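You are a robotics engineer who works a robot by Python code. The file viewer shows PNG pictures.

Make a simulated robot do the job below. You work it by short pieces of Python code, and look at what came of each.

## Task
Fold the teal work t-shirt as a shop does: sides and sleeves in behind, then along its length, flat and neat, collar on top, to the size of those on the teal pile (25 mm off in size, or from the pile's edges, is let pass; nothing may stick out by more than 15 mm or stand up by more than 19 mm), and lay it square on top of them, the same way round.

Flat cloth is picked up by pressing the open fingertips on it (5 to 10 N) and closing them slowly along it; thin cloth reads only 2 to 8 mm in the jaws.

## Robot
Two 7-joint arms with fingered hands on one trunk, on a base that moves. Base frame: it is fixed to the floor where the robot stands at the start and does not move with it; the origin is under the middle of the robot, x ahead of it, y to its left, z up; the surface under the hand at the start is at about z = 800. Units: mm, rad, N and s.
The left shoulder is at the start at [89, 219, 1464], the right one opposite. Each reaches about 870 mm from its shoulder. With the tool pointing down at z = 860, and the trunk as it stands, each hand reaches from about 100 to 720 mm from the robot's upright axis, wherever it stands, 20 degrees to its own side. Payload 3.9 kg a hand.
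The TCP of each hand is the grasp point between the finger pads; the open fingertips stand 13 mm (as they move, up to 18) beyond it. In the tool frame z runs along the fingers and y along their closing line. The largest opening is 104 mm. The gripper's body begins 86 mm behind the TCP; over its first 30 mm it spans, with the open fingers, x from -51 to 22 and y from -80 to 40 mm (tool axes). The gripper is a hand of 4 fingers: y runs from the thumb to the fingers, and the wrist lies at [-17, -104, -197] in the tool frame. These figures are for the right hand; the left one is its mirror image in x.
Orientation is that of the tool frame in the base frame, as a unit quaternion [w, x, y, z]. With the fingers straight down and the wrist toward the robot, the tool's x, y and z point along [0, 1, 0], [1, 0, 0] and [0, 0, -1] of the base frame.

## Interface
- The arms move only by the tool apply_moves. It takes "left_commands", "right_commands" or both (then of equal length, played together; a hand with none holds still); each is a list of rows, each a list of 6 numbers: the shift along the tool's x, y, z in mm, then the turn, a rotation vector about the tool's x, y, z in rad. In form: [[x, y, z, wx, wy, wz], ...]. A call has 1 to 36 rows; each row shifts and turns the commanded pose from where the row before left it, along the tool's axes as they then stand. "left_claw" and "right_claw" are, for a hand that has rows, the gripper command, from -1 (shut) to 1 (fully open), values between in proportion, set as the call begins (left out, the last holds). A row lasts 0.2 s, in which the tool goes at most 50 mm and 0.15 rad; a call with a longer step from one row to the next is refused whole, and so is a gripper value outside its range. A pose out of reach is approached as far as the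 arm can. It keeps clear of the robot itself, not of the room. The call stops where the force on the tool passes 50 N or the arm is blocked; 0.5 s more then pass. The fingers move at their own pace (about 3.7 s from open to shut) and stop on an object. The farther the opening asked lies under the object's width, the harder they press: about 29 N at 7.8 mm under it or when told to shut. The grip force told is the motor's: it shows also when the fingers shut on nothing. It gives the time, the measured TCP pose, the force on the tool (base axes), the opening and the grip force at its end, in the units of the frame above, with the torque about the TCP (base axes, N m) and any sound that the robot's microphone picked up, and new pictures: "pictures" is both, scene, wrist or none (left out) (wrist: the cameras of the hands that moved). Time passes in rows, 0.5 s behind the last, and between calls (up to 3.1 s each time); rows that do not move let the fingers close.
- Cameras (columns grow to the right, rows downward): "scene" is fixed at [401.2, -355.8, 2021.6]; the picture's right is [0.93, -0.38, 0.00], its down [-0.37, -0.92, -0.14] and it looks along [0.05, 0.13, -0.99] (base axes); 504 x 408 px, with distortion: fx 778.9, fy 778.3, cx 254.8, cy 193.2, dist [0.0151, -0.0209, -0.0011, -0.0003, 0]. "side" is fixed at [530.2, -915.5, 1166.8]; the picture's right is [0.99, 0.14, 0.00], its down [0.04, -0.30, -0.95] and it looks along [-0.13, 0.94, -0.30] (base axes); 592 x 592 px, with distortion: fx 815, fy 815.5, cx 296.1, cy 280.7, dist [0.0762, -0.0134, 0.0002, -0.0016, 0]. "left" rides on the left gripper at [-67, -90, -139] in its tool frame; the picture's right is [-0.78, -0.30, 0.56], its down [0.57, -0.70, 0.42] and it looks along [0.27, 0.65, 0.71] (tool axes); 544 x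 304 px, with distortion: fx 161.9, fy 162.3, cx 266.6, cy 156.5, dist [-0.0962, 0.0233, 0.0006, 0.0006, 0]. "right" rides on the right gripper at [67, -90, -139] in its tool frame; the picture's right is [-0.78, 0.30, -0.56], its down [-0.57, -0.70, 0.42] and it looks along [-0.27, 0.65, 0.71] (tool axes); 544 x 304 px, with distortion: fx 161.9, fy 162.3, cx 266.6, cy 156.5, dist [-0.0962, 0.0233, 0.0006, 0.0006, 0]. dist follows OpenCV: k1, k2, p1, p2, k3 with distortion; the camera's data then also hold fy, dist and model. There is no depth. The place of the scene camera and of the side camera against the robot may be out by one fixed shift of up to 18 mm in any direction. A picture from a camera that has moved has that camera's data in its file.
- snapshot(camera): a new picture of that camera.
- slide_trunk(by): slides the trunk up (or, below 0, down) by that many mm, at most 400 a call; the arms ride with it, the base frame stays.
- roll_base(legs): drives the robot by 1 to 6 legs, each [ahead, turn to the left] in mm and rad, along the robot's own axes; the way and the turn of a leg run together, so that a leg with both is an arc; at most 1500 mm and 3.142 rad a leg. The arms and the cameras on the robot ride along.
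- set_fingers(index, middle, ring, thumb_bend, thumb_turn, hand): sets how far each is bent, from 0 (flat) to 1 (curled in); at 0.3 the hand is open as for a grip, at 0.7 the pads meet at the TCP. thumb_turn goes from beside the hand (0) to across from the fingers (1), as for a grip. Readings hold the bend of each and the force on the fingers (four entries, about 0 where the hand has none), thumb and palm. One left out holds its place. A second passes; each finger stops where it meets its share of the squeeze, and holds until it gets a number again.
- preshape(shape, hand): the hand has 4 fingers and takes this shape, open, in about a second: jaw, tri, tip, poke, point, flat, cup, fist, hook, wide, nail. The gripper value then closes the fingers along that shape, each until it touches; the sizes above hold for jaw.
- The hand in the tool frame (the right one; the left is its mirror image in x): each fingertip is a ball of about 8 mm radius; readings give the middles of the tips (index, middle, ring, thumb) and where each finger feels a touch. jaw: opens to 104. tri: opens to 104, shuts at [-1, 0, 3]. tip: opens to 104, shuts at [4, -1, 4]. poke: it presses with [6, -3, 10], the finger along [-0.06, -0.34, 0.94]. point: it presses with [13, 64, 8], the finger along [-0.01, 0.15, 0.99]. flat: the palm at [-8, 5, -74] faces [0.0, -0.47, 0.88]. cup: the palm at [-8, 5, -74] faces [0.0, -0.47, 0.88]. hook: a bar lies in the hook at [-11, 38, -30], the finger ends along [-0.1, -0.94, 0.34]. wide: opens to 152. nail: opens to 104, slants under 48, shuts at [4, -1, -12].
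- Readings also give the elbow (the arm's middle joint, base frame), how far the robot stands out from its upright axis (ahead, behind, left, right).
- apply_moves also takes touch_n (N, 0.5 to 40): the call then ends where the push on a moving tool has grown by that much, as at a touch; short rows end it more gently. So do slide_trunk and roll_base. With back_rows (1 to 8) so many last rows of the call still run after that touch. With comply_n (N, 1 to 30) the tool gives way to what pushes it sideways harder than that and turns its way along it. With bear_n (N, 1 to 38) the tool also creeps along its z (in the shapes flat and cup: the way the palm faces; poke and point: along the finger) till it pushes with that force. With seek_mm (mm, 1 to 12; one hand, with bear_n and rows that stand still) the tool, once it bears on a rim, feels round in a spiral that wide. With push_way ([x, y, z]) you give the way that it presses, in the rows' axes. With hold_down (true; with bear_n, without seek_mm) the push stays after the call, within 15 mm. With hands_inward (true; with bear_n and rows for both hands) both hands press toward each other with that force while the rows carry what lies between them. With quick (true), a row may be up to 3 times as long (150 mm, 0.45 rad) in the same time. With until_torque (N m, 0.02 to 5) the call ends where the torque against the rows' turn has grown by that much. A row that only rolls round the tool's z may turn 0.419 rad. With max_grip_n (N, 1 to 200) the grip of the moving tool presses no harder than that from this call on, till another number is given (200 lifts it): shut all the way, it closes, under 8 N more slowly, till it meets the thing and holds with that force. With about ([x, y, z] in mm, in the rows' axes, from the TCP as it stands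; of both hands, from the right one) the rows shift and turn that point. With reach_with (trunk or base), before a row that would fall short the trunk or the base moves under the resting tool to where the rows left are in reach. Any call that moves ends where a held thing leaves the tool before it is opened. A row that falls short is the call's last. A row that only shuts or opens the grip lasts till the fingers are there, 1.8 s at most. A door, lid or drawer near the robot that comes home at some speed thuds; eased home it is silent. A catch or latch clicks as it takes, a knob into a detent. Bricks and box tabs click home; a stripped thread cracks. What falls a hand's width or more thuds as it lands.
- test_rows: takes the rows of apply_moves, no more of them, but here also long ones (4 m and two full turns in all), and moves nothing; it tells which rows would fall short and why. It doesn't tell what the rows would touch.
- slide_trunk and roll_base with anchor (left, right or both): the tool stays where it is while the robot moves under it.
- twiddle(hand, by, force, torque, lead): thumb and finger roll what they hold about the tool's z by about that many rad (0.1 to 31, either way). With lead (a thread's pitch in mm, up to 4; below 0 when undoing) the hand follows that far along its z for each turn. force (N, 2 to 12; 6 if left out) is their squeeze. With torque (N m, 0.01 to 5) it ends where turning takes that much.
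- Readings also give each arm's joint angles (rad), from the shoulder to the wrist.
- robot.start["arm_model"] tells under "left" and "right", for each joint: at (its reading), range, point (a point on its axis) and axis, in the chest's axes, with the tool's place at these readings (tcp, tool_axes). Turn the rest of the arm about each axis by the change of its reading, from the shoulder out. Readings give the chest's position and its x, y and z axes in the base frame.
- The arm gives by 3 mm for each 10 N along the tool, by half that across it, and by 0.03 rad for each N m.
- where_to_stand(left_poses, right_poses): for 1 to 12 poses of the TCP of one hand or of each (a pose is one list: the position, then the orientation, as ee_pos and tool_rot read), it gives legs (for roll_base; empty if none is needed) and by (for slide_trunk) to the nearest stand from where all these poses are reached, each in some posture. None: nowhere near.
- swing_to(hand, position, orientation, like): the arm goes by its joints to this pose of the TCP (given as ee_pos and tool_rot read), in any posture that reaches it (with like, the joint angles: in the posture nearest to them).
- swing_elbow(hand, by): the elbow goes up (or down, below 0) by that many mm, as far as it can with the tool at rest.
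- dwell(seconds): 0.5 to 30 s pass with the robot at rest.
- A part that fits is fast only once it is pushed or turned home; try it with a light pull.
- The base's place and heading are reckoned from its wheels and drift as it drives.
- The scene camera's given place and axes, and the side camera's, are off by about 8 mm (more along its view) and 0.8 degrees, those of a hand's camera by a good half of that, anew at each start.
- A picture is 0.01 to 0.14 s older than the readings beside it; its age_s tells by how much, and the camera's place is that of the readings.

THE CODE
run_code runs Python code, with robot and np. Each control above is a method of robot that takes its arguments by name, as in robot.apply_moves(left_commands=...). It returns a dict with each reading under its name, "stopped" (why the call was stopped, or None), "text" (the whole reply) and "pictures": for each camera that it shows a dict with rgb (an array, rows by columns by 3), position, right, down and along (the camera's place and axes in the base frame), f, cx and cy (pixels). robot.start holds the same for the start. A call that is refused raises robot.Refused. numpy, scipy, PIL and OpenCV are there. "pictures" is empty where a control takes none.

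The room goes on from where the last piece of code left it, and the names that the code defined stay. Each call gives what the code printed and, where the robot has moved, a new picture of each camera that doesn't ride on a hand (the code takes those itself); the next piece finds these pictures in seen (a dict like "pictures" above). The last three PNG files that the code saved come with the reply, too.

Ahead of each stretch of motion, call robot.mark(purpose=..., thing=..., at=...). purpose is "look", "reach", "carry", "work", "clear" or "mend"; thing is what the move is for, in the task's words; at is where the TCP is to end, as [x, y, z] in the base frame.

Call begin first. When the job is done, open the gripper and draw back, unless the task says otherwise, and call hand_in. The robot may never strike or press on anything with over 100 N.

Request:
begin()

```text
The code runs in /workdir/runs/start0.
clock: 0.0
left_ee_pos: [601.6, -100.0, 1124.7]
left_tool_rot: [0.004, 0.706, 0.708, 0.001]
left_contact_force: [0.0, 0.0, 0.0]
left_torque: [0.0, 0.0, 0.0]
left_width: 103.5
left_gripper_force: 0.0
left_shape: jaw
left_bend: [0.3, 0.3, 0.3, 0.3, 0.98]
left_finger forces: [0.0, 0.0, 0.0, 0.0, 0.0, 0.0]
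left_fingertips: [[-11.8, 57.9, 3.4], [10.7, 59.9, 3.6], [34.2, 60.4, 0.2], [0.7, -59.8, 1.6]]
left_joint angles: [1.175, 0.333, -1.11, 1.283, -2.555, 1.299, -1.955]
left_elbow: [361.3, 232.0, 1362.9]
right_ee_pos: [407.3, -451.8, 1063.7]
right_tool_rot: [-0.001, 0.707, 0.707, -0.004]
right_contact_force: [0.0, 0.0, 0.0]
right_torque: [0.0, 0.0, 0.0]
right_width: 103.8
right_gripper_force: 0.0
right_shape: jaw
right_bend: [0.3, 0.3, 0.3, 0.3, 0.98]
right_finger forces: [0.0, 0.0, 0.0, 0.0, 0.1, 0.1]
right_fingertips: [[11.7, 58.9, 2.8], [-11.3, 60.0, 4.2], [-35.0, 59.4, -0.4], [0.8, -59.2, 1.6]]
right_joint angles: [-0.728, 1.817, -0.223, 1.958, -0.171, -0.164, 1.857]
right_elbow: [62.8, -508.1, 1507.1]
trunk travel left (down, up): [-904.0, 36.0]
robot x, y, heading: [0.5, -1.9, 0.004]
stands out: [680.0, 240.0, 300.0, 570.0]
chest position: [0.2, -0.4, 1451.6]
chest axes: [[1.0, 0.0, -0.0002], [0.0, 1.0, 0.0002], [0.0002, -0.0002, 1.0]]
at 0 s; pictures: scene, side
```

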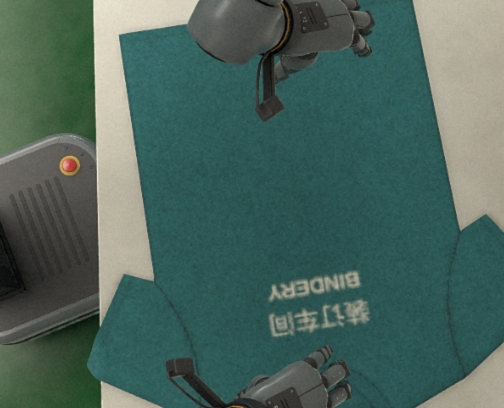

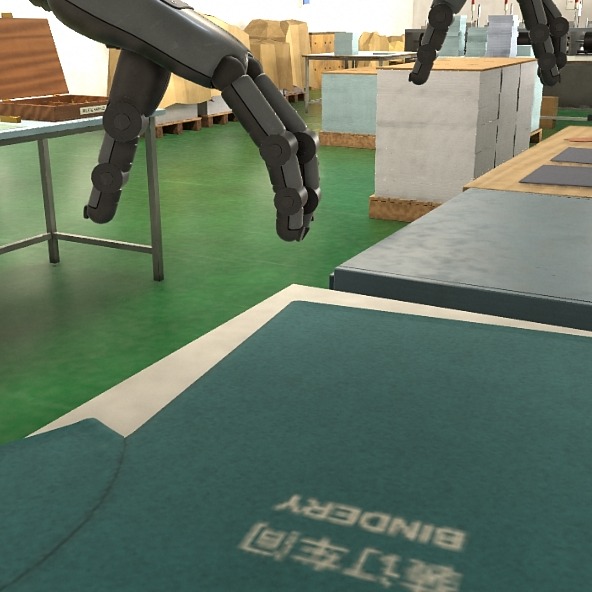

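```python
import numpy as np, cv2
from PIL import Image
print(robot.start.keys())
pics={}
for c in ['scene','side','left','right']:
    r=robot.snapshot(camera=c)
    p=r['pictures'][c]; pics[c]=p
    print(c,{k:v for k,v in p.items() if k!='rgb'})
def save(p,name,s=2):
    im=p['rgb'] if isinstance(p,dict) else p
    Image.fromarray(im).resize((int(im.shape[1]*s),int(im.shape[0]*s)),Image.LANCZOS).save(name)
save(pics['scene'],'scene.png',2.5);save(pics['left'],'left.png',2.5);save(pics['right'],'right.png',2.5)
print(robot.start['arm_model'])
```

```text
dict_keys(['stopped', 'text', 'clock', 'left_ee_pos', 'left_tool_rot', 'left_contact_force', 'left_torque', 'left_width', 'left_gripper_force', 'left_shape', 'left_bend', 'left_finger forces', 'left_fingertips', 'left_joint angles', 'left_elbow', 'right_ee_pos', 'right_tool_rot', 'right_contact_force', 'right_torque', 'right_width', 'right_gripper_force', 'right_shape', 'right_bend', 'right_finger forces', 'right_fingertips', 'right_joint angles', 'right_elbow', 'trunk travel left (down, up)', 'robot x, y, heading', 'stands out', 'chest position', 'chest axes', 'pictures', 'arm_model'])
scene {'position': array([ 401.2, -355.8, 2021.6]), 'right': array([ 0.9264, -0.3765,  0.    ]), 'down': array([-0.3728, -0.9175, -0.1385]), 'along': array([ 0.0521,  0.1283, -0.9904]), 'f': 778.9, 'cx': 254.8, 'cy': 193.2, 'fy': 778.3, 'dist': array([ 0.0151, -0.0209, -0.0011, -0.0003,  0.    ]), 'model': 'radial', 'age_s': 0.027}
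side {'position': array([ 530.2, -915.5, 1166.8]), 'right': array([0.9905, 0.1379, 0.    ]), 'down': array([ 0.0413, -0.2969, -0.954 ]), 'along': array([-0.1315,  0.9449, -0.2998]), 'f': 815.0, 'cx': 296.1, 'cy': 280.7, 'fy': 815.5, 'dist': array([ 0.0762, -0.0134,  0.0002, -0.0016,  0.    ]), 'model': 'radial', 'age_s': 0.053}
left {'position': array([ 510.9, -166.3, 1264. ]), 'right': array([-0.2901, -0.7795, -0.5552]), 'down': array([-0.7   ,  0.5685, -0.4324]), 'along': array([ 0.6526,  0.2632, -0.7105]), 'f': 161.9, 'cx': 266.6, 'cy': 156.5, 'fy': 162.3, 'dist': array([-0.0962,  0.0233,  0.0006,  0.0006,  0.    ]), 'model': 'radial', 'age_s': 0.047}
right {'position': array([ 319. , -384.1, 1203. ]), 'right': array([ 0.3004, -0.772 ,  0.5602]), 'down': array([-0.7045, -0.5755, -0.4154]), 'along': array([ 0.6431, -0.2698, -0.7166]), 'f': 161.9, 'cx': 266.6, 'cy': 156.5, 'fy': 162.3, 'dist': array([-0.0962,  0.0233,  0.0006,  0.0006,  0.    ]), 'model': 'radial', 'age_s': 0.049}
{'left': {'at': [1.17426, 0.33283, -1.1102, 1.28194, -2.55481, 1.29783, -1.95407], 'range': [[-1.15192, 2.96706], [-0.40143, 2.56563], [-2.56563, 2.56563], [0.03491, 2.51327], [-2.86234, 2.86234], [-2.00713, 2.00713], [-3.00197, 3.00197]], 'point': [[69.8, 153.8, 0.1], [88.7, 219.6, 12.1], [168.7, 232.2, -19.1], [361.2, 232.7, -88.2], [435.3, 147.9, -98.5], [495.1, -82.1, -130.9], [528.6, -82.2, -174.6]], 'axis': [[0.0, -0.9554, -0.2953], [0.3861, -0.2724, 0.8813], [-0.922, -0.1455, 0.359], [-0.3324, -0.1787, -0.9261], [-0.4532, 0.8914, -0.0094], [0.7347, 0.3794, 0.5623], [-0.6083, 0.0016, 0.7937]], 'slides': [False, False, False, False, False, False, False], 'tcp': [601.2, -99.4, -326.5], 'tool_axes': [[-0.0037, 1.0, -0.0048], [1.0, 0.0037, 0.0081], [0.0081, -0.0048, -1.0]]}, 'right': {'at':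 [-0.72745, 1.81706, -0.22393, 1.95826, -0.17174, -0.16493, 1.85755], 'range': [[-1.15192, 2.96706], [-0.40143, 2.56563], [-2.56563, 2.56563], [0.03491, 2.51327], [-2.86234, 2.86234], [-2.00713, 2.00713], [-3.00197, 3.00197]], 'point': [[69.8, -153.3, 0.1], [56.1, -221.2, 5.1], [53.0, -305.0, 27.4], [63.1, -507.3, 56.1], [128.7, -519.9, -35.1], [303.9, -466.9, -190.0], [336.7, -467.1, -234.1]], 'axis': [[0.0, -0.9553, 0.2957], [-0.7469, 0.1966, 0.6352], [-0.0358, -0.9658, 0.2569], [0.8132, 0.1213, 0.5692], [0.5514, 0.1526, -0.8202], [0.7694, 0.287, 0.5706], [0.5968, -0.0047, -0.8024]], 'slides': [False, False, False, False, False, False, False], 'tcp': [407.1, -451.3, -387.3], 'tool_axes': [[-0.0007, 1.0, -0.0064], [1.0, 0.0006, -0.0062], [-0.0062, -0.0064, -1.0]]}}
at 0 s; pictures: scene.png, left.png, right.png
```

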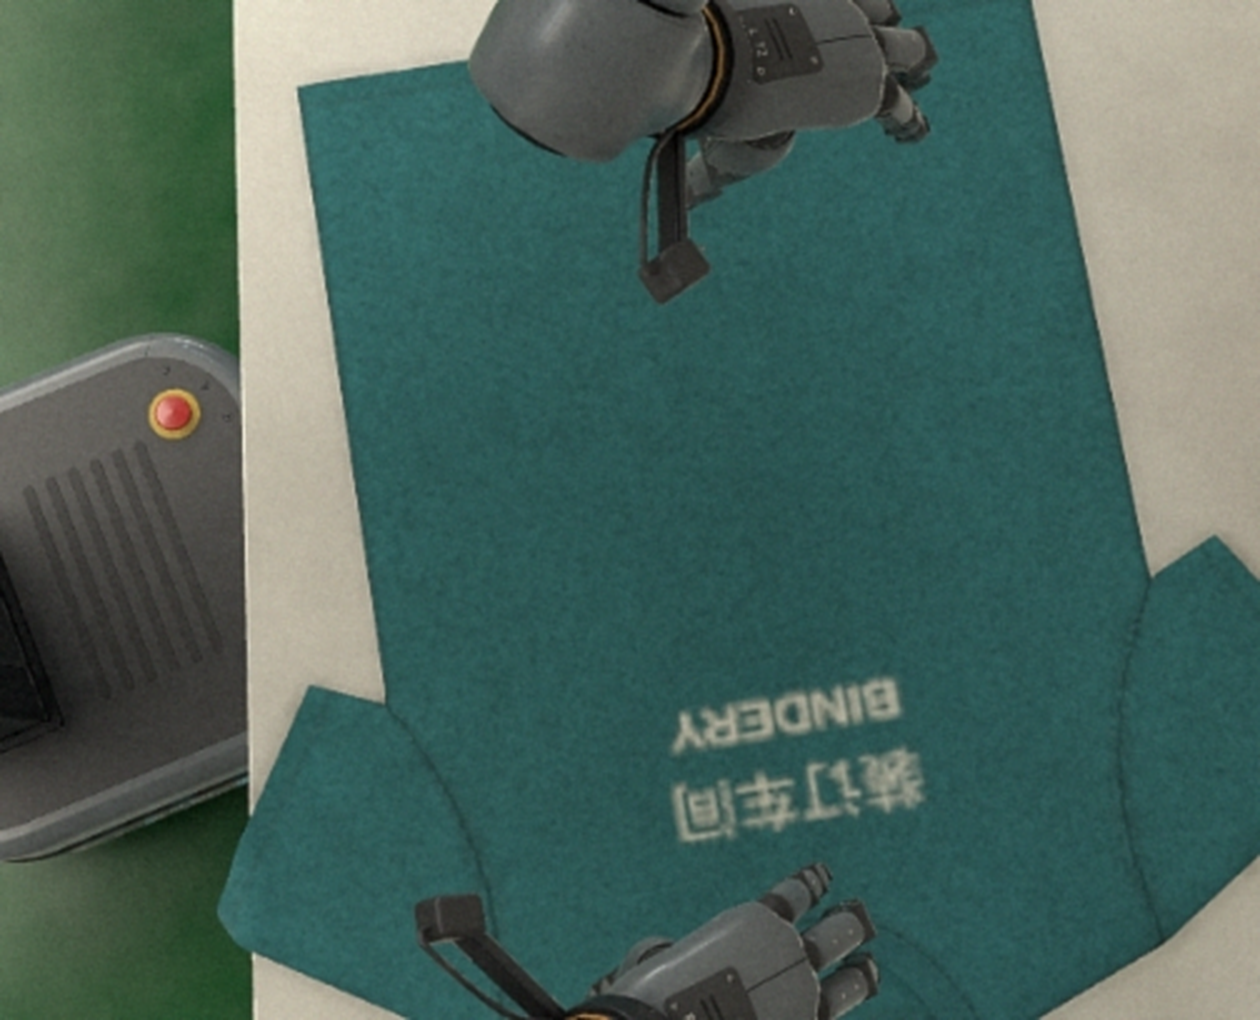

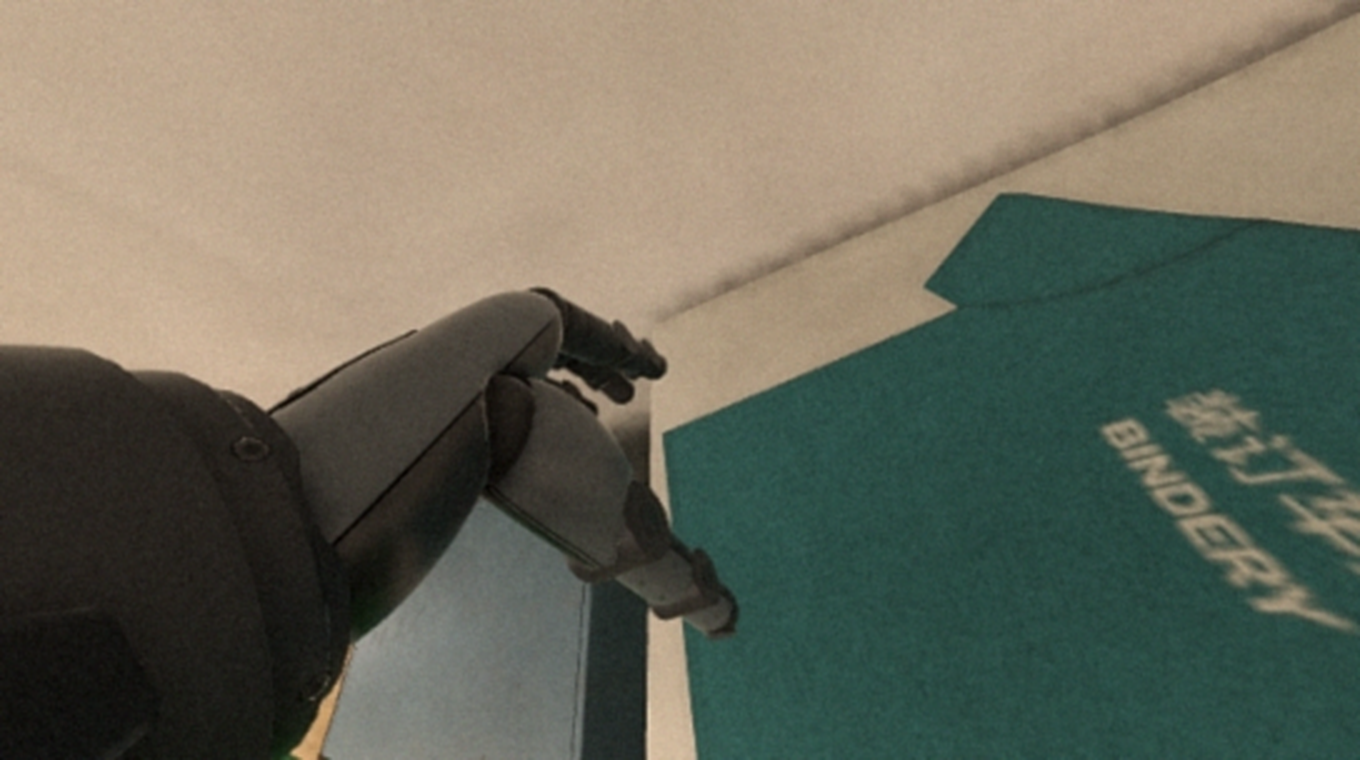

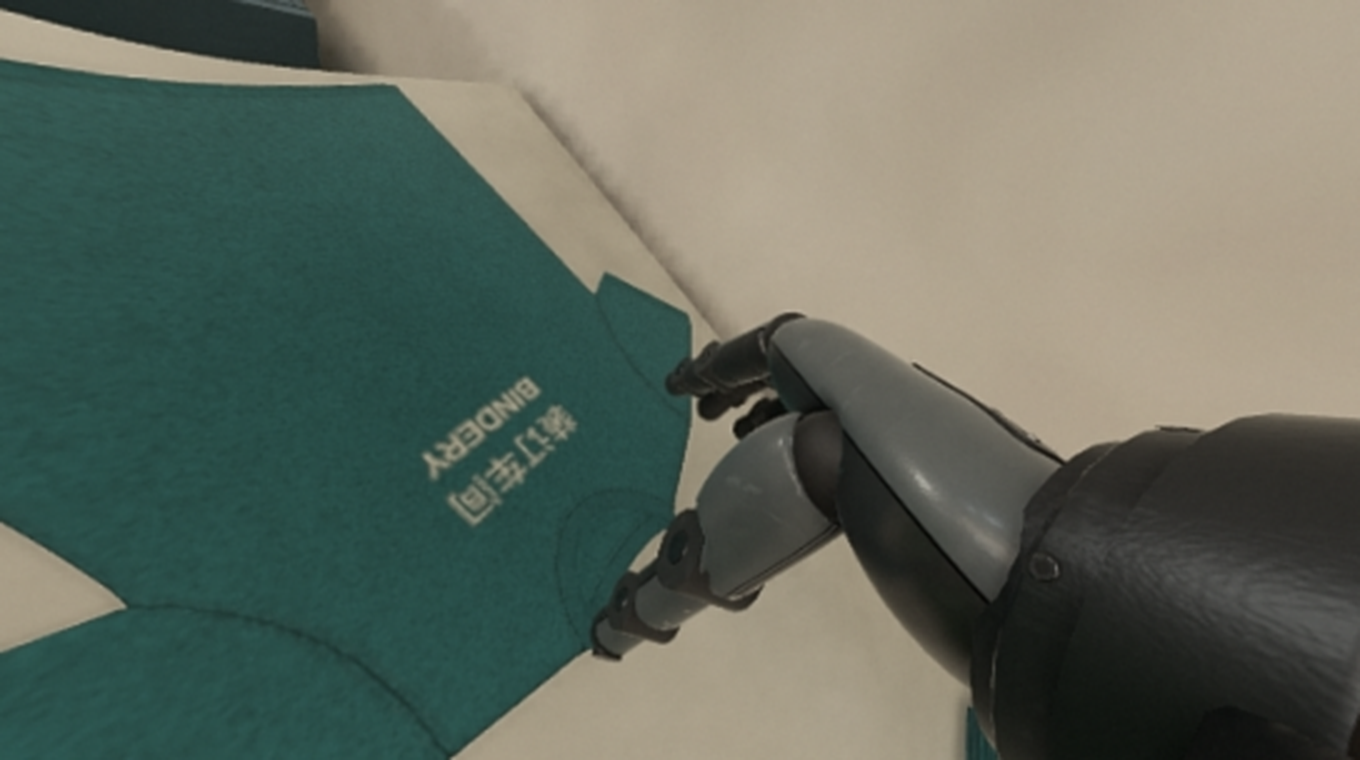

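```python
def proj(p,P):
    P=np.asarray(P,float); d=P-p['position']
    X=d@p['right'];Y=d@p['down'];Z=d@p['along']
    Zs=np.where(Z>1e-6,Z,1e-6)
    x=X/Zs;y=Y/Zs;k1,k2,p1,p2,k3=p['dist'];r2=x*x+y*y
    rad=1+k1*r2+k2*r2**2+k3*r2**3
    xd=x*rad+2*p1*x*y+p2*(r2+2*x*x);yd=y*rad+p1*(r2+2*y*y)+2*p2*x*y
    u=p['f']*xd+p['cx'];v=p['fy']*yd+p['cy']
    bad=(Z<=1e-6)|(r2>9)
    u=np.where(bad,-1e4,u);v=np.where(bad,-1e4,v)
    return np.stack([u,v],-1)
def ray(p,u,v):
    K=np.array([[p['f'],0,p['cx']],[0,p['fy'],p['cy']],[0,0,1]])
    n=cv2.undistortPointsIter(np.array([[[u,v]]],float),K,np.array(p['dist']),None,None,(cv2.TERM_CRITERIA_COUNT|cv2.TERM_CRITERIA_EPS,200,1e-9))[0,0]
    d=n[0]*p['right']+n[1]*p['down']+p['along'];return d/np.linalg.norm(d)
def hit(p,u,v,z=800):
    d=ray(p,u,v);return p['position']+d*(z-p['position'][2])/d[2]
def ortho(p,z=800,xr=(-100,1100),yr=(-1300,300),s=0.8,grid=100,gain=1):
    # picture: up = +x, left = +y
    xs=np.arange(xr[1],xr[0],-1/s);ys=np.arange(yr[1],yr[0],-1/s)
    X,Y=np.meshgrid(xs,ys,indexing='ij')
    uv=proj(p,np.stack([X,Y,np.full_like(X,z)],-1)).astype(np.float32)
    im=cv2.remap(p['rgb'],uv[...,0],uv[...,1],cv2.INTER_CUBIC)
    im=np.clip(im.astype(float)*gain,0,255).astype(np.uint8).copy()
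    if grid:
        ov=im.copy()
        for x in range(int(np.ceil(xr[0]/grid)*grid),int(xr[1])+1,grid):
            r=int(round((xr[1]-x)*s));cv2.line(ov,(0,r),(im.shape[1],r),(255,255,0),1);cv2.putText(im,str(x),(2,r-2),0,0.4,(255,80,80),1);cv2.putText(ov,str(x),(2,r-2),0,0.4,(255,80,80),1)
        for y in range(int(np.ceil(yr[0]/grid)*grid),int(yr[1])+1,grid):
            c=int(round((yr[1]-y)*s));cv2.line(ov,(c,0),(c,im.shape[0]),(255,255,0),1);cv2.putText(im,str(y),(c+2,12),0,0.4,(255,80,80),1);cv2.putText(ov,str(y),(c+2,12),0,0.4,(255,80,80),1)
        im=cv2.addWeighted(im,0.7,ov,0.3,0)
    return im
for c in ['scene','left','right']:
    Image.fromarray(ortho(pics[c])).save('o_'+c+'.png')
```

```text
at 0 s; pictures: o_scene.png, o_left.png, o_right.png
```

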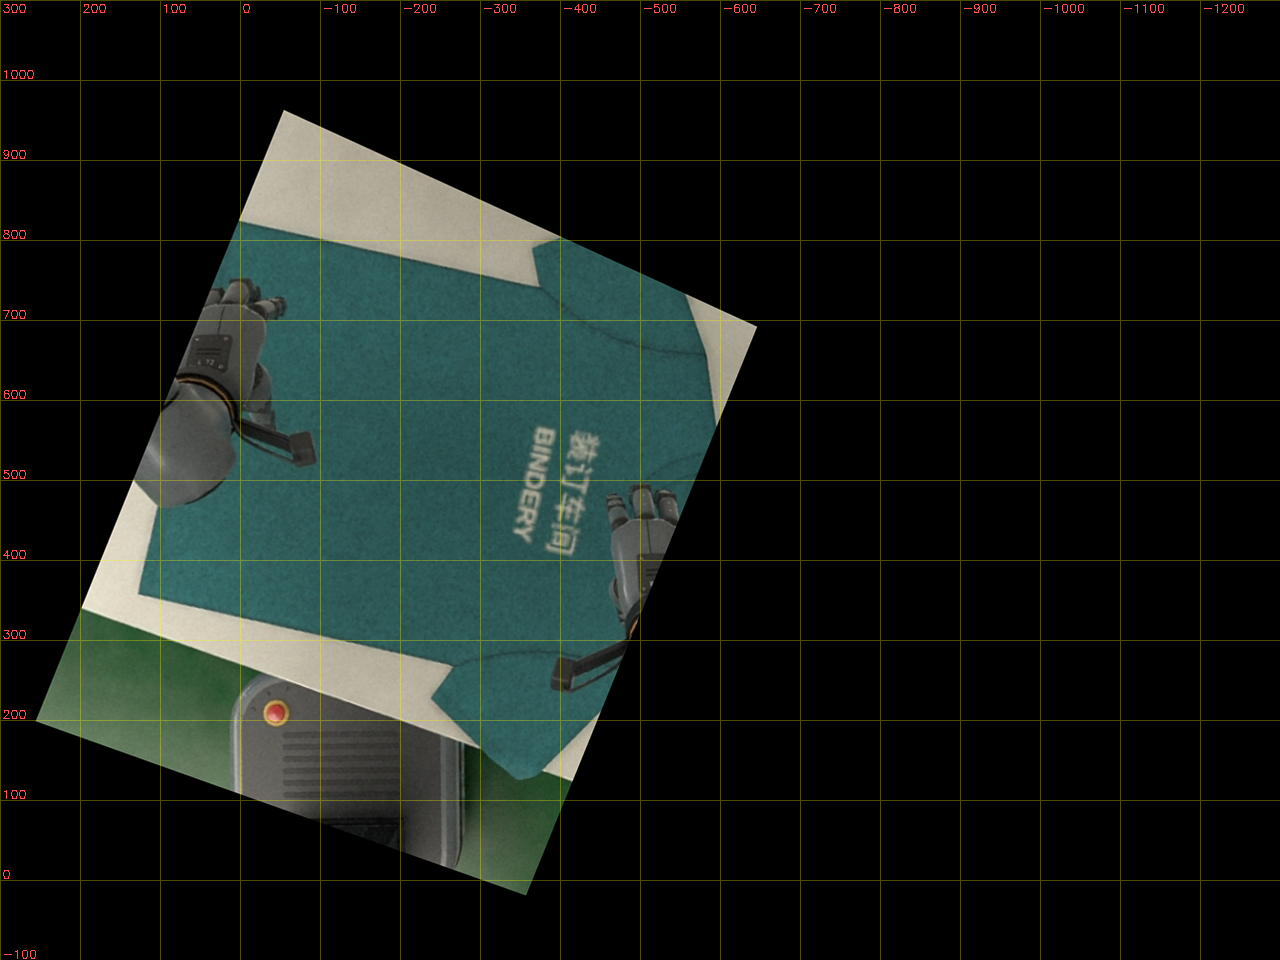

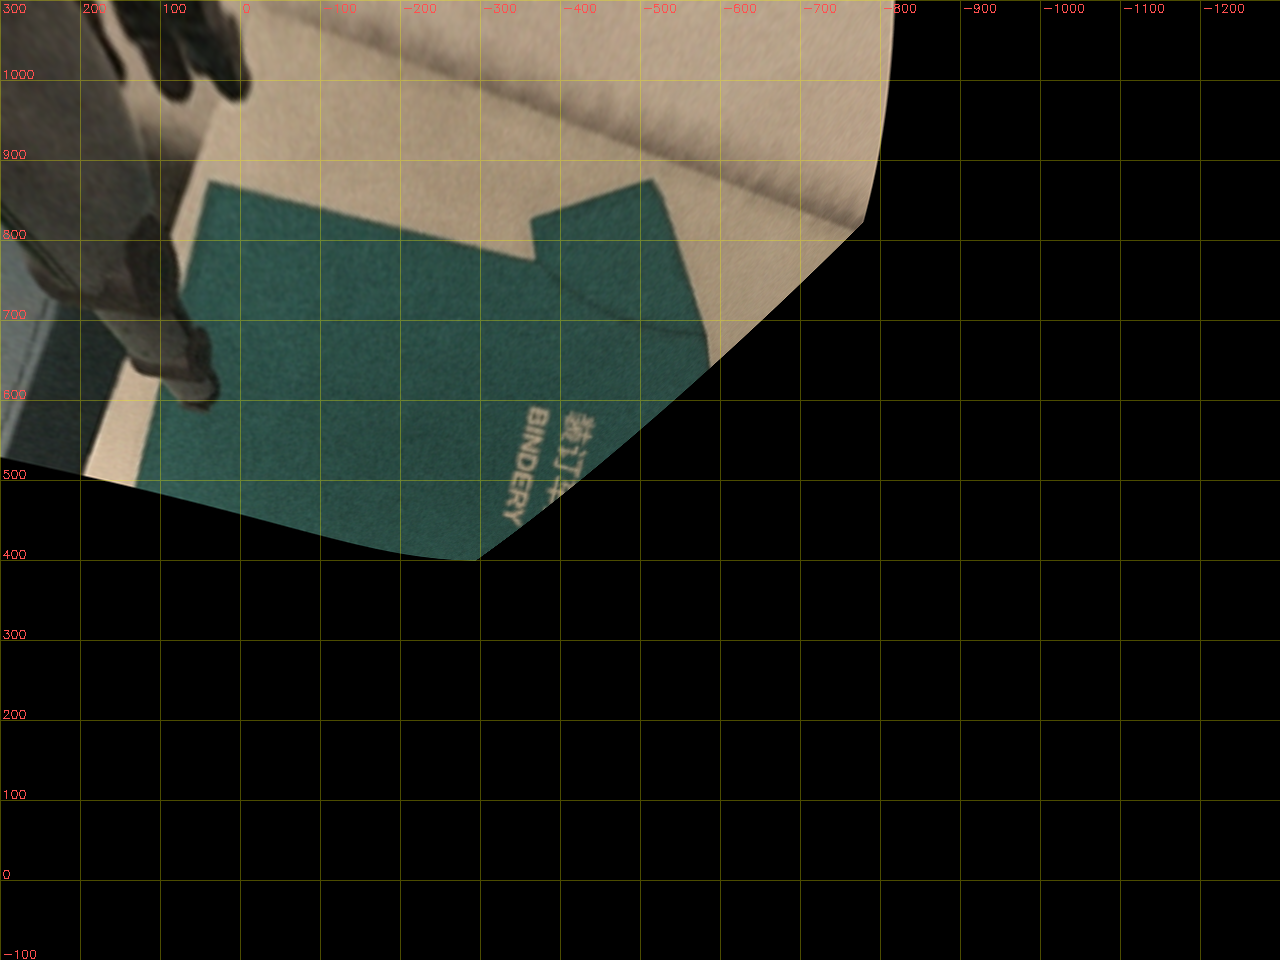

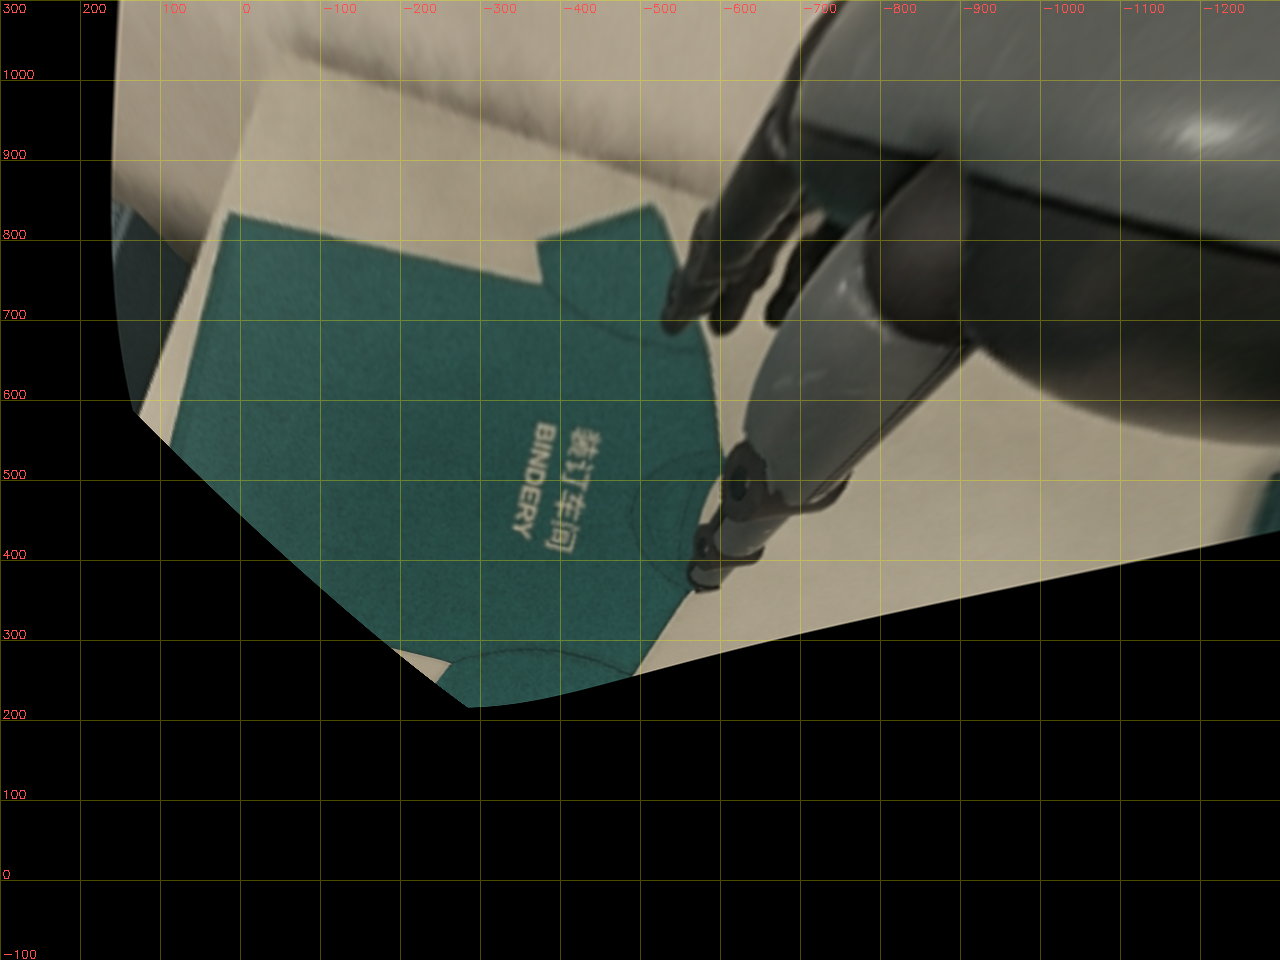

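```python
from scipy.spatial.transform import Rotation as Rot, Slerp
from scipy.interpolate import CubicSpline, PchipInterpolator
S=dict(robot.start)
def upd(r):
    global S
    for k,v in r.items():
        if k not in('pictures',): S[k]=v
    return r
def q2R(q): return Rot.from_quat([q[1],q[2],q[3],q[0]])
def R2q(R):
    q=R.as_quat();return [float(q[3]),float(q[0]),float(q[1]),float(q[2])]
def pose(h): return np.array(S[h+'_ee_pos'],float),q2R(S[h+'_tool_rot'])
R0=Rot.from_matrix(np.array([[0,1,0],[1,0,0],[0,0,-1]],float).T)
def ori(yaw=0,pitch=0,roll=0):
    # yaw: heading of tool y (deg); pitch>0: fingers swing toward tool y heading (forward); roll about heading
    return Rot.from_euler('z',yaw,degrees=True)*Rot.from_euler('x',roll,degrees=True)*Rot.from_euler('y',-pitch,degrees=True)*R0
def rows_from(p0,Ra,seq):
    rows=[];p=np.array(p0,float);R=Ra
    for (p1,R1) in seq:
        d=R.inv().apply(np.array(p1)-p);w=(R.inv()*R1).as_rotvec()
        rows.append([float(x) for x in np.r_[d,w]]);p=np.array(p1,float);R=R1
    return rows
def path(p0,Ra,wps,n=None,step=40,rstep=0.12,ease=True):
    P=[np.array(p0,float)]+[np.array(w[0],float) for w in wps];Rs=[Ra]+[w[1] for w in wps]
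    L=[max(np.linalg.norm(P[i+1]-P[i])/step,(Rs[i].inv()*Rs[i+1]).magnitude()/rstep,1e-3) for i in range(len(wps))]
    T=np.r_[0,np.cumsum(L)]
    if n is None: n=int(np.ceil(T[-1]))+(2 if ease else 0)
    v=np.ones(n)
    if ease and n>=4: v[0]=v[-1]=0.4;v[1]=v[-2]=0.85
    tt=np.clip(np.cumsum(v)/v.sum()*T[-1],0,T[-1])
    f=PchipInterpolator(T,np.array(P));sl=Slerp(T,Rot.concatenate(Rs))
    return [(f(t),sl(t)) for t in tt]
def brief(r):
    out=['stopped: %s'%r.get('stopped')]
    for h in('left','right'):
        out.append('%s pos %s F %s w %s gf %s'%(h,np.round(r[h+'_ee_pos'],1),r[h+'_contact_force'],r[h+'_width'],r[h+'_gripper_force']))
    out.append('base %s chest %s t %s'%(r['robot x, y, heading'],r['chest position'],r['clock']))
    print('\n'.join(out))
p,R=pose('right')
for tgt,yaw,pit in [((300,-850,1200),-75,15),((300,-900,1220),-80,25),((350,-800,1200),-70,10)]:
    seq=path(p,R,[(tgt,ori(yaw,pit))])
    print(tgt,robot.test_rows(right_commands=rows_from(p,R,seq))['text'])
print(robot.start['text'])
```

```text
(300, -850, 1200) every row is in reach
right fingertips at the last pose, as now bent (base frame): [[327.0, -902.0, 1214.0], [305.0, -909.0, 1213.0], [281.0, -914.0, 1217.0], [285.0, -794.0, 1185.0]]
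(300, -900, 1220) every row is in reach
right fingertips at the last pose, as now bent (base frame): [[322.0, -951.0, 1244.0], [299.0, -957.0, 1243.0], [275.0, -958.0, 1246.0], [291.0, -846.0, 1195.0]]
(350, -800, 1200) every row is in reach
right fingertips at the last pose, as now bent (base frame): [[381.0, -850.0, 1208.0], [360.0, -859.0, 1208.0], [337.0, -866.0, 1211.0], [330.0, -744.0, 1189.0]]
clock: 0.0
left_ee_pos: [601.6, -100.0, 1124.7]
left_tool_rot: [0.004, 0.706, 0.708, 0.001]
left_contact_force: [0.0, 0.0, 0.0]
left_torque: [0.0, 0.0, 0.0]
left_width: 103.5
left_gripper_force: 0.0
left_shape: jaw
left_bend: [0.3, 0.3, 0.3, 0.3, 0.98]
left_finger forces: [0.0, 0.0, 0.0, 0.0, 0.0, 0.0]
left_fingertips: [[-11.8, 57.9, 3.4], [10.7, 59.9, 3.6], [34.2, 60.4, 0.2], [0.7, -59.8, 1.6]]
left_joint angles: [1.175, 0.333, -1.11, 1.283, -2.555, 1.299, -1.955]
left_elbow: [361.3, 232.0, 1362.9]
right_ee_pos: [407.3, -451.8, 1063.7]
right_tool_rot: [-0.001, 0.707, 0.707, -0.004]
right_contact_force: [0.0, 0.0, 0.0]
right_torque: [0.0, 0.0, 0.0]
right_width: 103.8
right_gripper_force: 0.0
right_shape: jaw
right_bend: [0.3, 0.3, 0.3, 0.3, 0.98]
right_finger forces: [0.0, 0.0, 0.0, 0.0, 0.1, 0.1]
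right_fingertips: [[11.7, 58.9, 2.8], [-11.3, 60.0, 4.2], [-35.0, 59.4, -0.4], [0.8, -59.2, 1.6]]
right_joint angles: [-0.728, 1.817, -0.223, 1.958, -0.171, -0.164, 1.857]
right_elbow: [62.8, -508.1, 1507.1]
trunk travel left (down, up): [-904.0, 36.0]
robot x, y, heading: [0.5, -1.9, 0.004]
stands out: [680.0, 240.0, 300.0, 570.0]
chest position: [0.2, -0.4, 1451.6]
chest axes: [[1.0, 0.0, -0.0002], [0.0, 1.0, 0.0002], [0.0002, -0.0002, 1.0]]
at 0 s; pictures: scene, side
```

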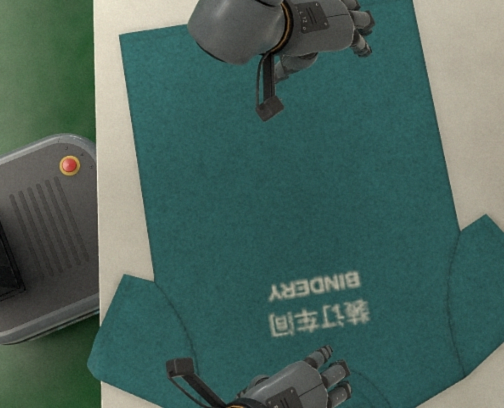

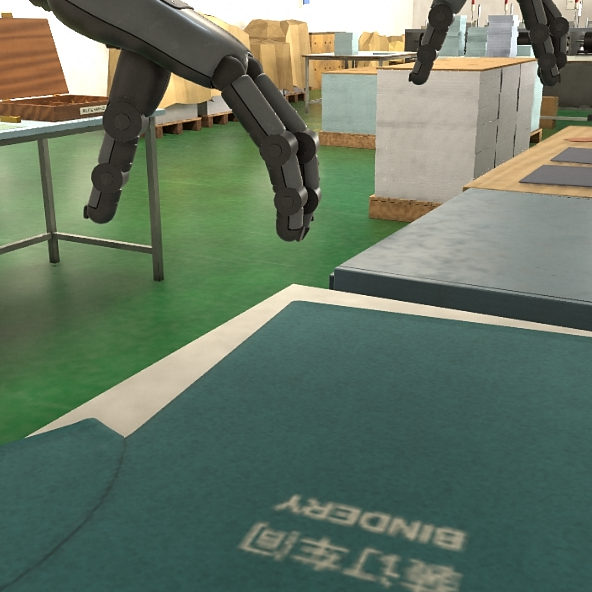

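```python
def go(L=None,Rr=None,n=None,step=40,rstep=0.12,ease=True,test=False,hold=0,**kw):
    seqs={}
    for h,w in(('left',L),('right',Rr)):
        if w is not None:
            p,R=pose(h);seqs[h]=path(p,R,w,n,step,rstep,ease)
    N=max(len(s) for s in seqs.values())
    a={}
    for h,w in(('left',L),('right',Rr)):
        if w is not None:
            p,R=pose(h);a[h+'_commands']=rows_from(p,R,path(p,R,w,N,step,rstep,ease))+[[0.]*6]*hold
    if test:
        r=robot.test_rows(**a);print(N,r['text']);return r
    r=upd(robot.apply_moves(**a,**kw));brief(r);return r
robot.mark(purpose='look',thing='teal pile',at=[290,-920,1220])
r=go(Rr=[((290,-920,1220),ori(-80,25))],pictures='wrist')
pl1=robot.snapshot(camera='right')['pictures']['right']
save(pl1,'right.png',2.5)
Image.fromarray(ortho(pl1,800,(-300,900),(-2200,-600))).save('o_right.png')
pics['scene1']=robot.snapshot(camera='scene')['pictures']['scene']
save(pics['scene1'],'scene.png',2.5)
```

```text
stopped: None
left pos [ 601.8 -100.3 1124.5] F [-0.1, 0.2, 0.1] w 103.5 gf 0.1
right pos [ 291.1 -920.1 1220.6] F [-0.4, 0.0, -0.5] w 103.8 gf 0.1
base [0.5, -1.9, 0.004] chest [0.3, -0.5, 1451.5] t 3.5
at 4 s; pictures: scene, side, right.png, o_right.png, scene.png
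```

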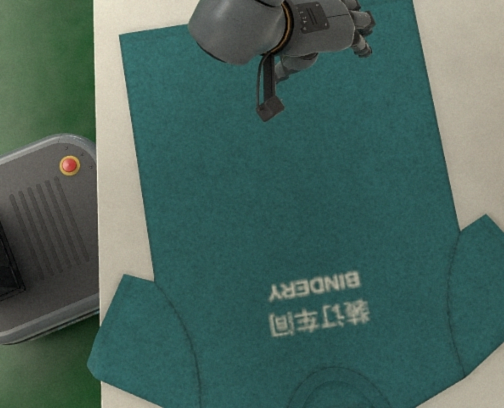

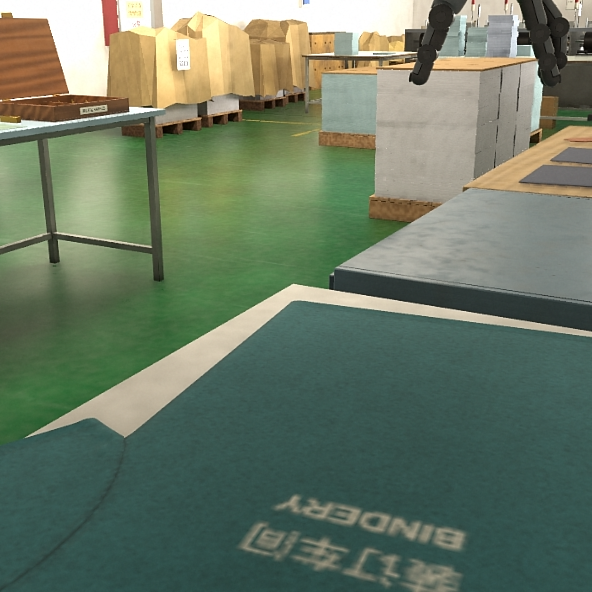

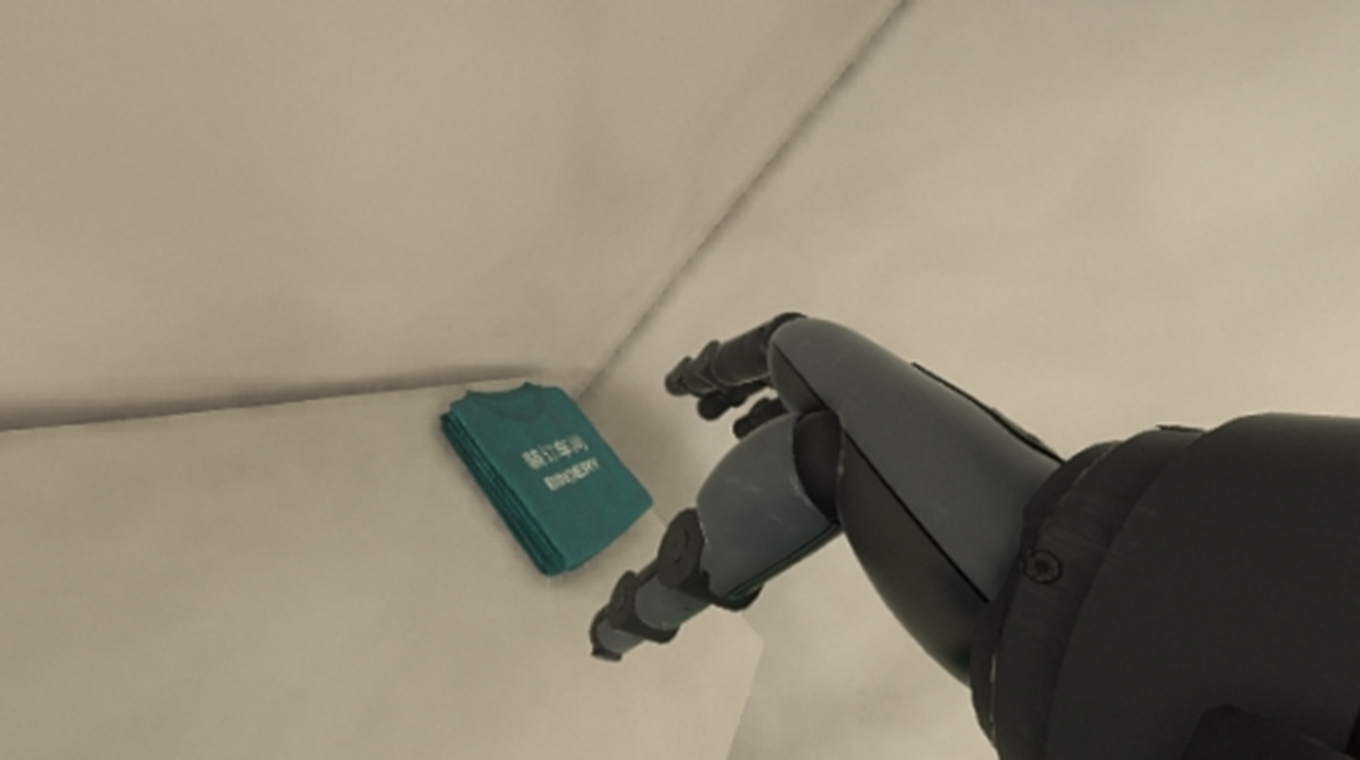

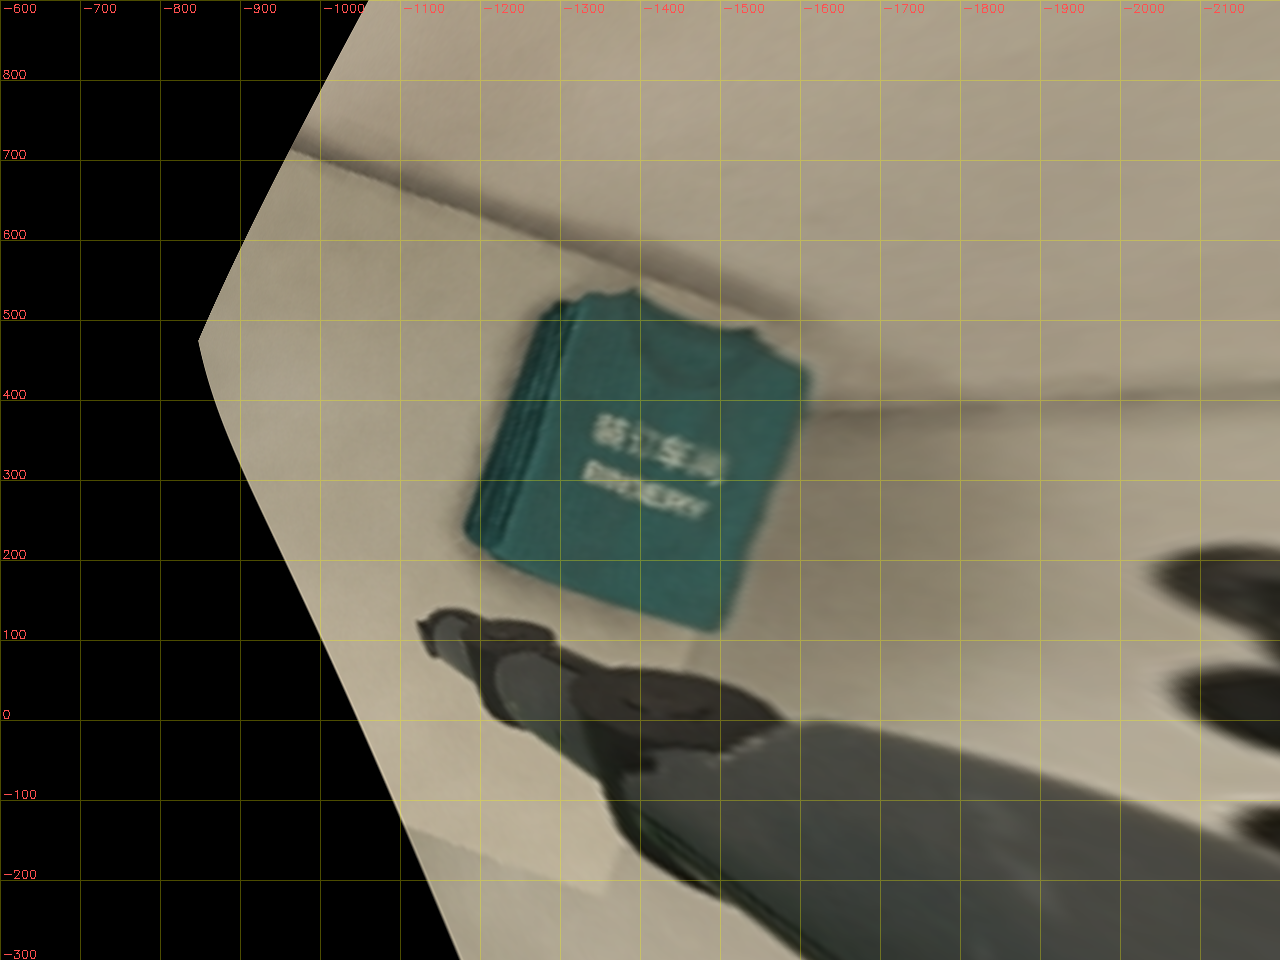

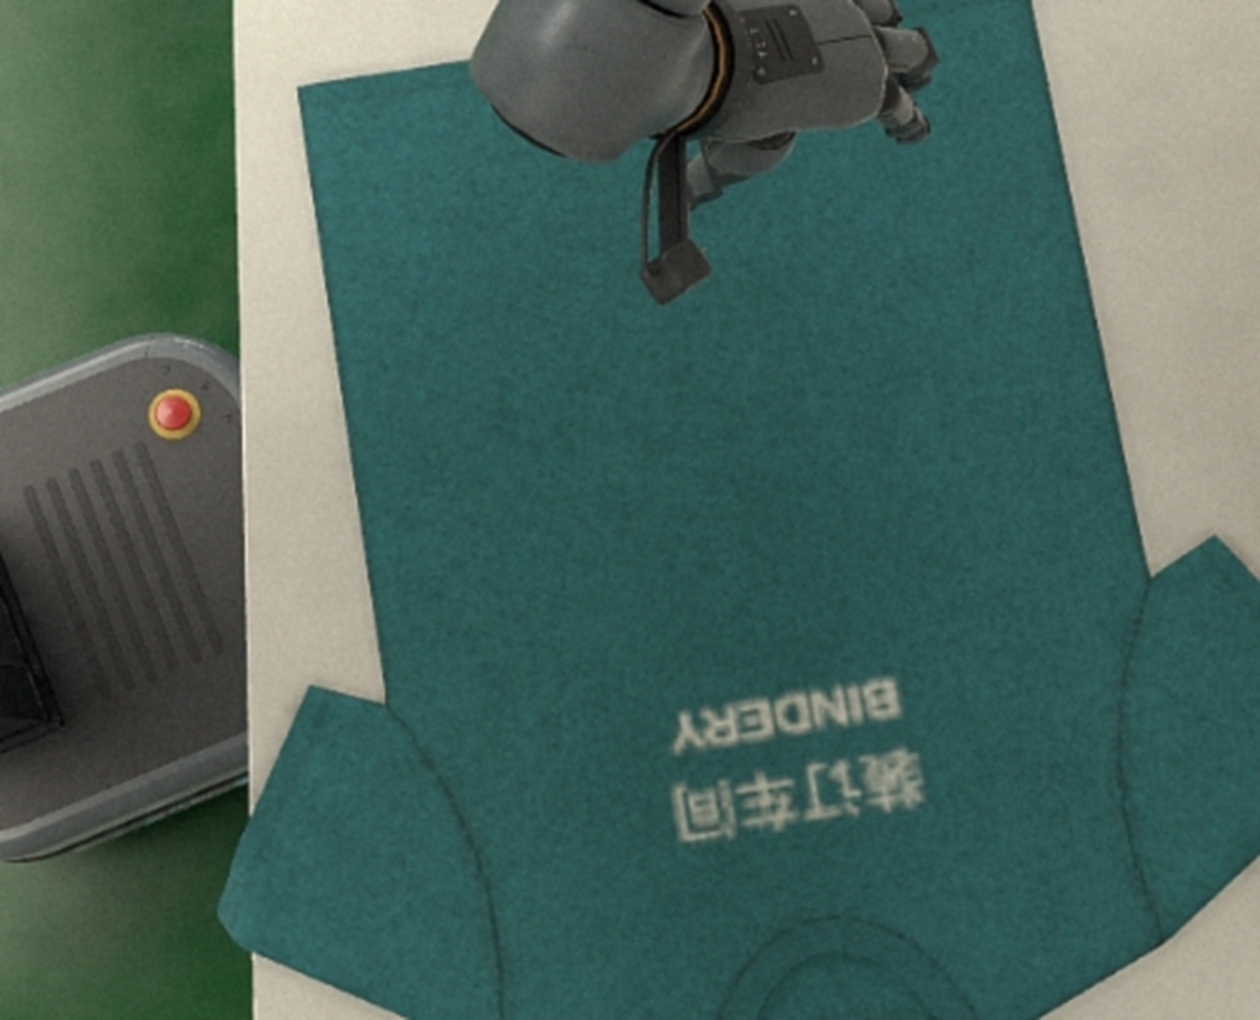

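```python
def snap(c,k=6):
    ps=[robot.snapshot(camera=c)['pictures'][c] for _ in range(k)]
    p=dict(ps[0]);p['rgb']=np.mean([q['rgb'].astype(float) for q in ps],0).round().astype(np.uint8);return p
pl1=snap('right',8)
def crop(p,u0,v0,u1,v1,s,name,gain=1,gamma=1):
    im=p['rgb'][v0:v1,u0:u1].astype(float)/255
    im=(np.clip(im*gain,0,1)**gamma*255).astype(np.uint8)
    Image.fromarray(im).resize(((u1-u0)*s,(v1-v0)*s),Image.BICUBIC).save(name)
crop(pl1,165,140,275,240,10,'c.png',1.2,0.7)
Image.fromarray(ortho(pl1,850,(100,600),(-1650,-1100),2,50,1.4)).save('o_right.png')
sc0=snap('scene',4)
Image.fromarray(ortho(sc0,800,(100,900),(-700,200),1.4,50,1.4)).save('o_scene.png')
print(pl1['position'],S['clock'])
```

```text
[ 332.8 -770.7 1308.3] 3.5
at 4 s; pictures: c.png, o_right.png, o_scene.png
```

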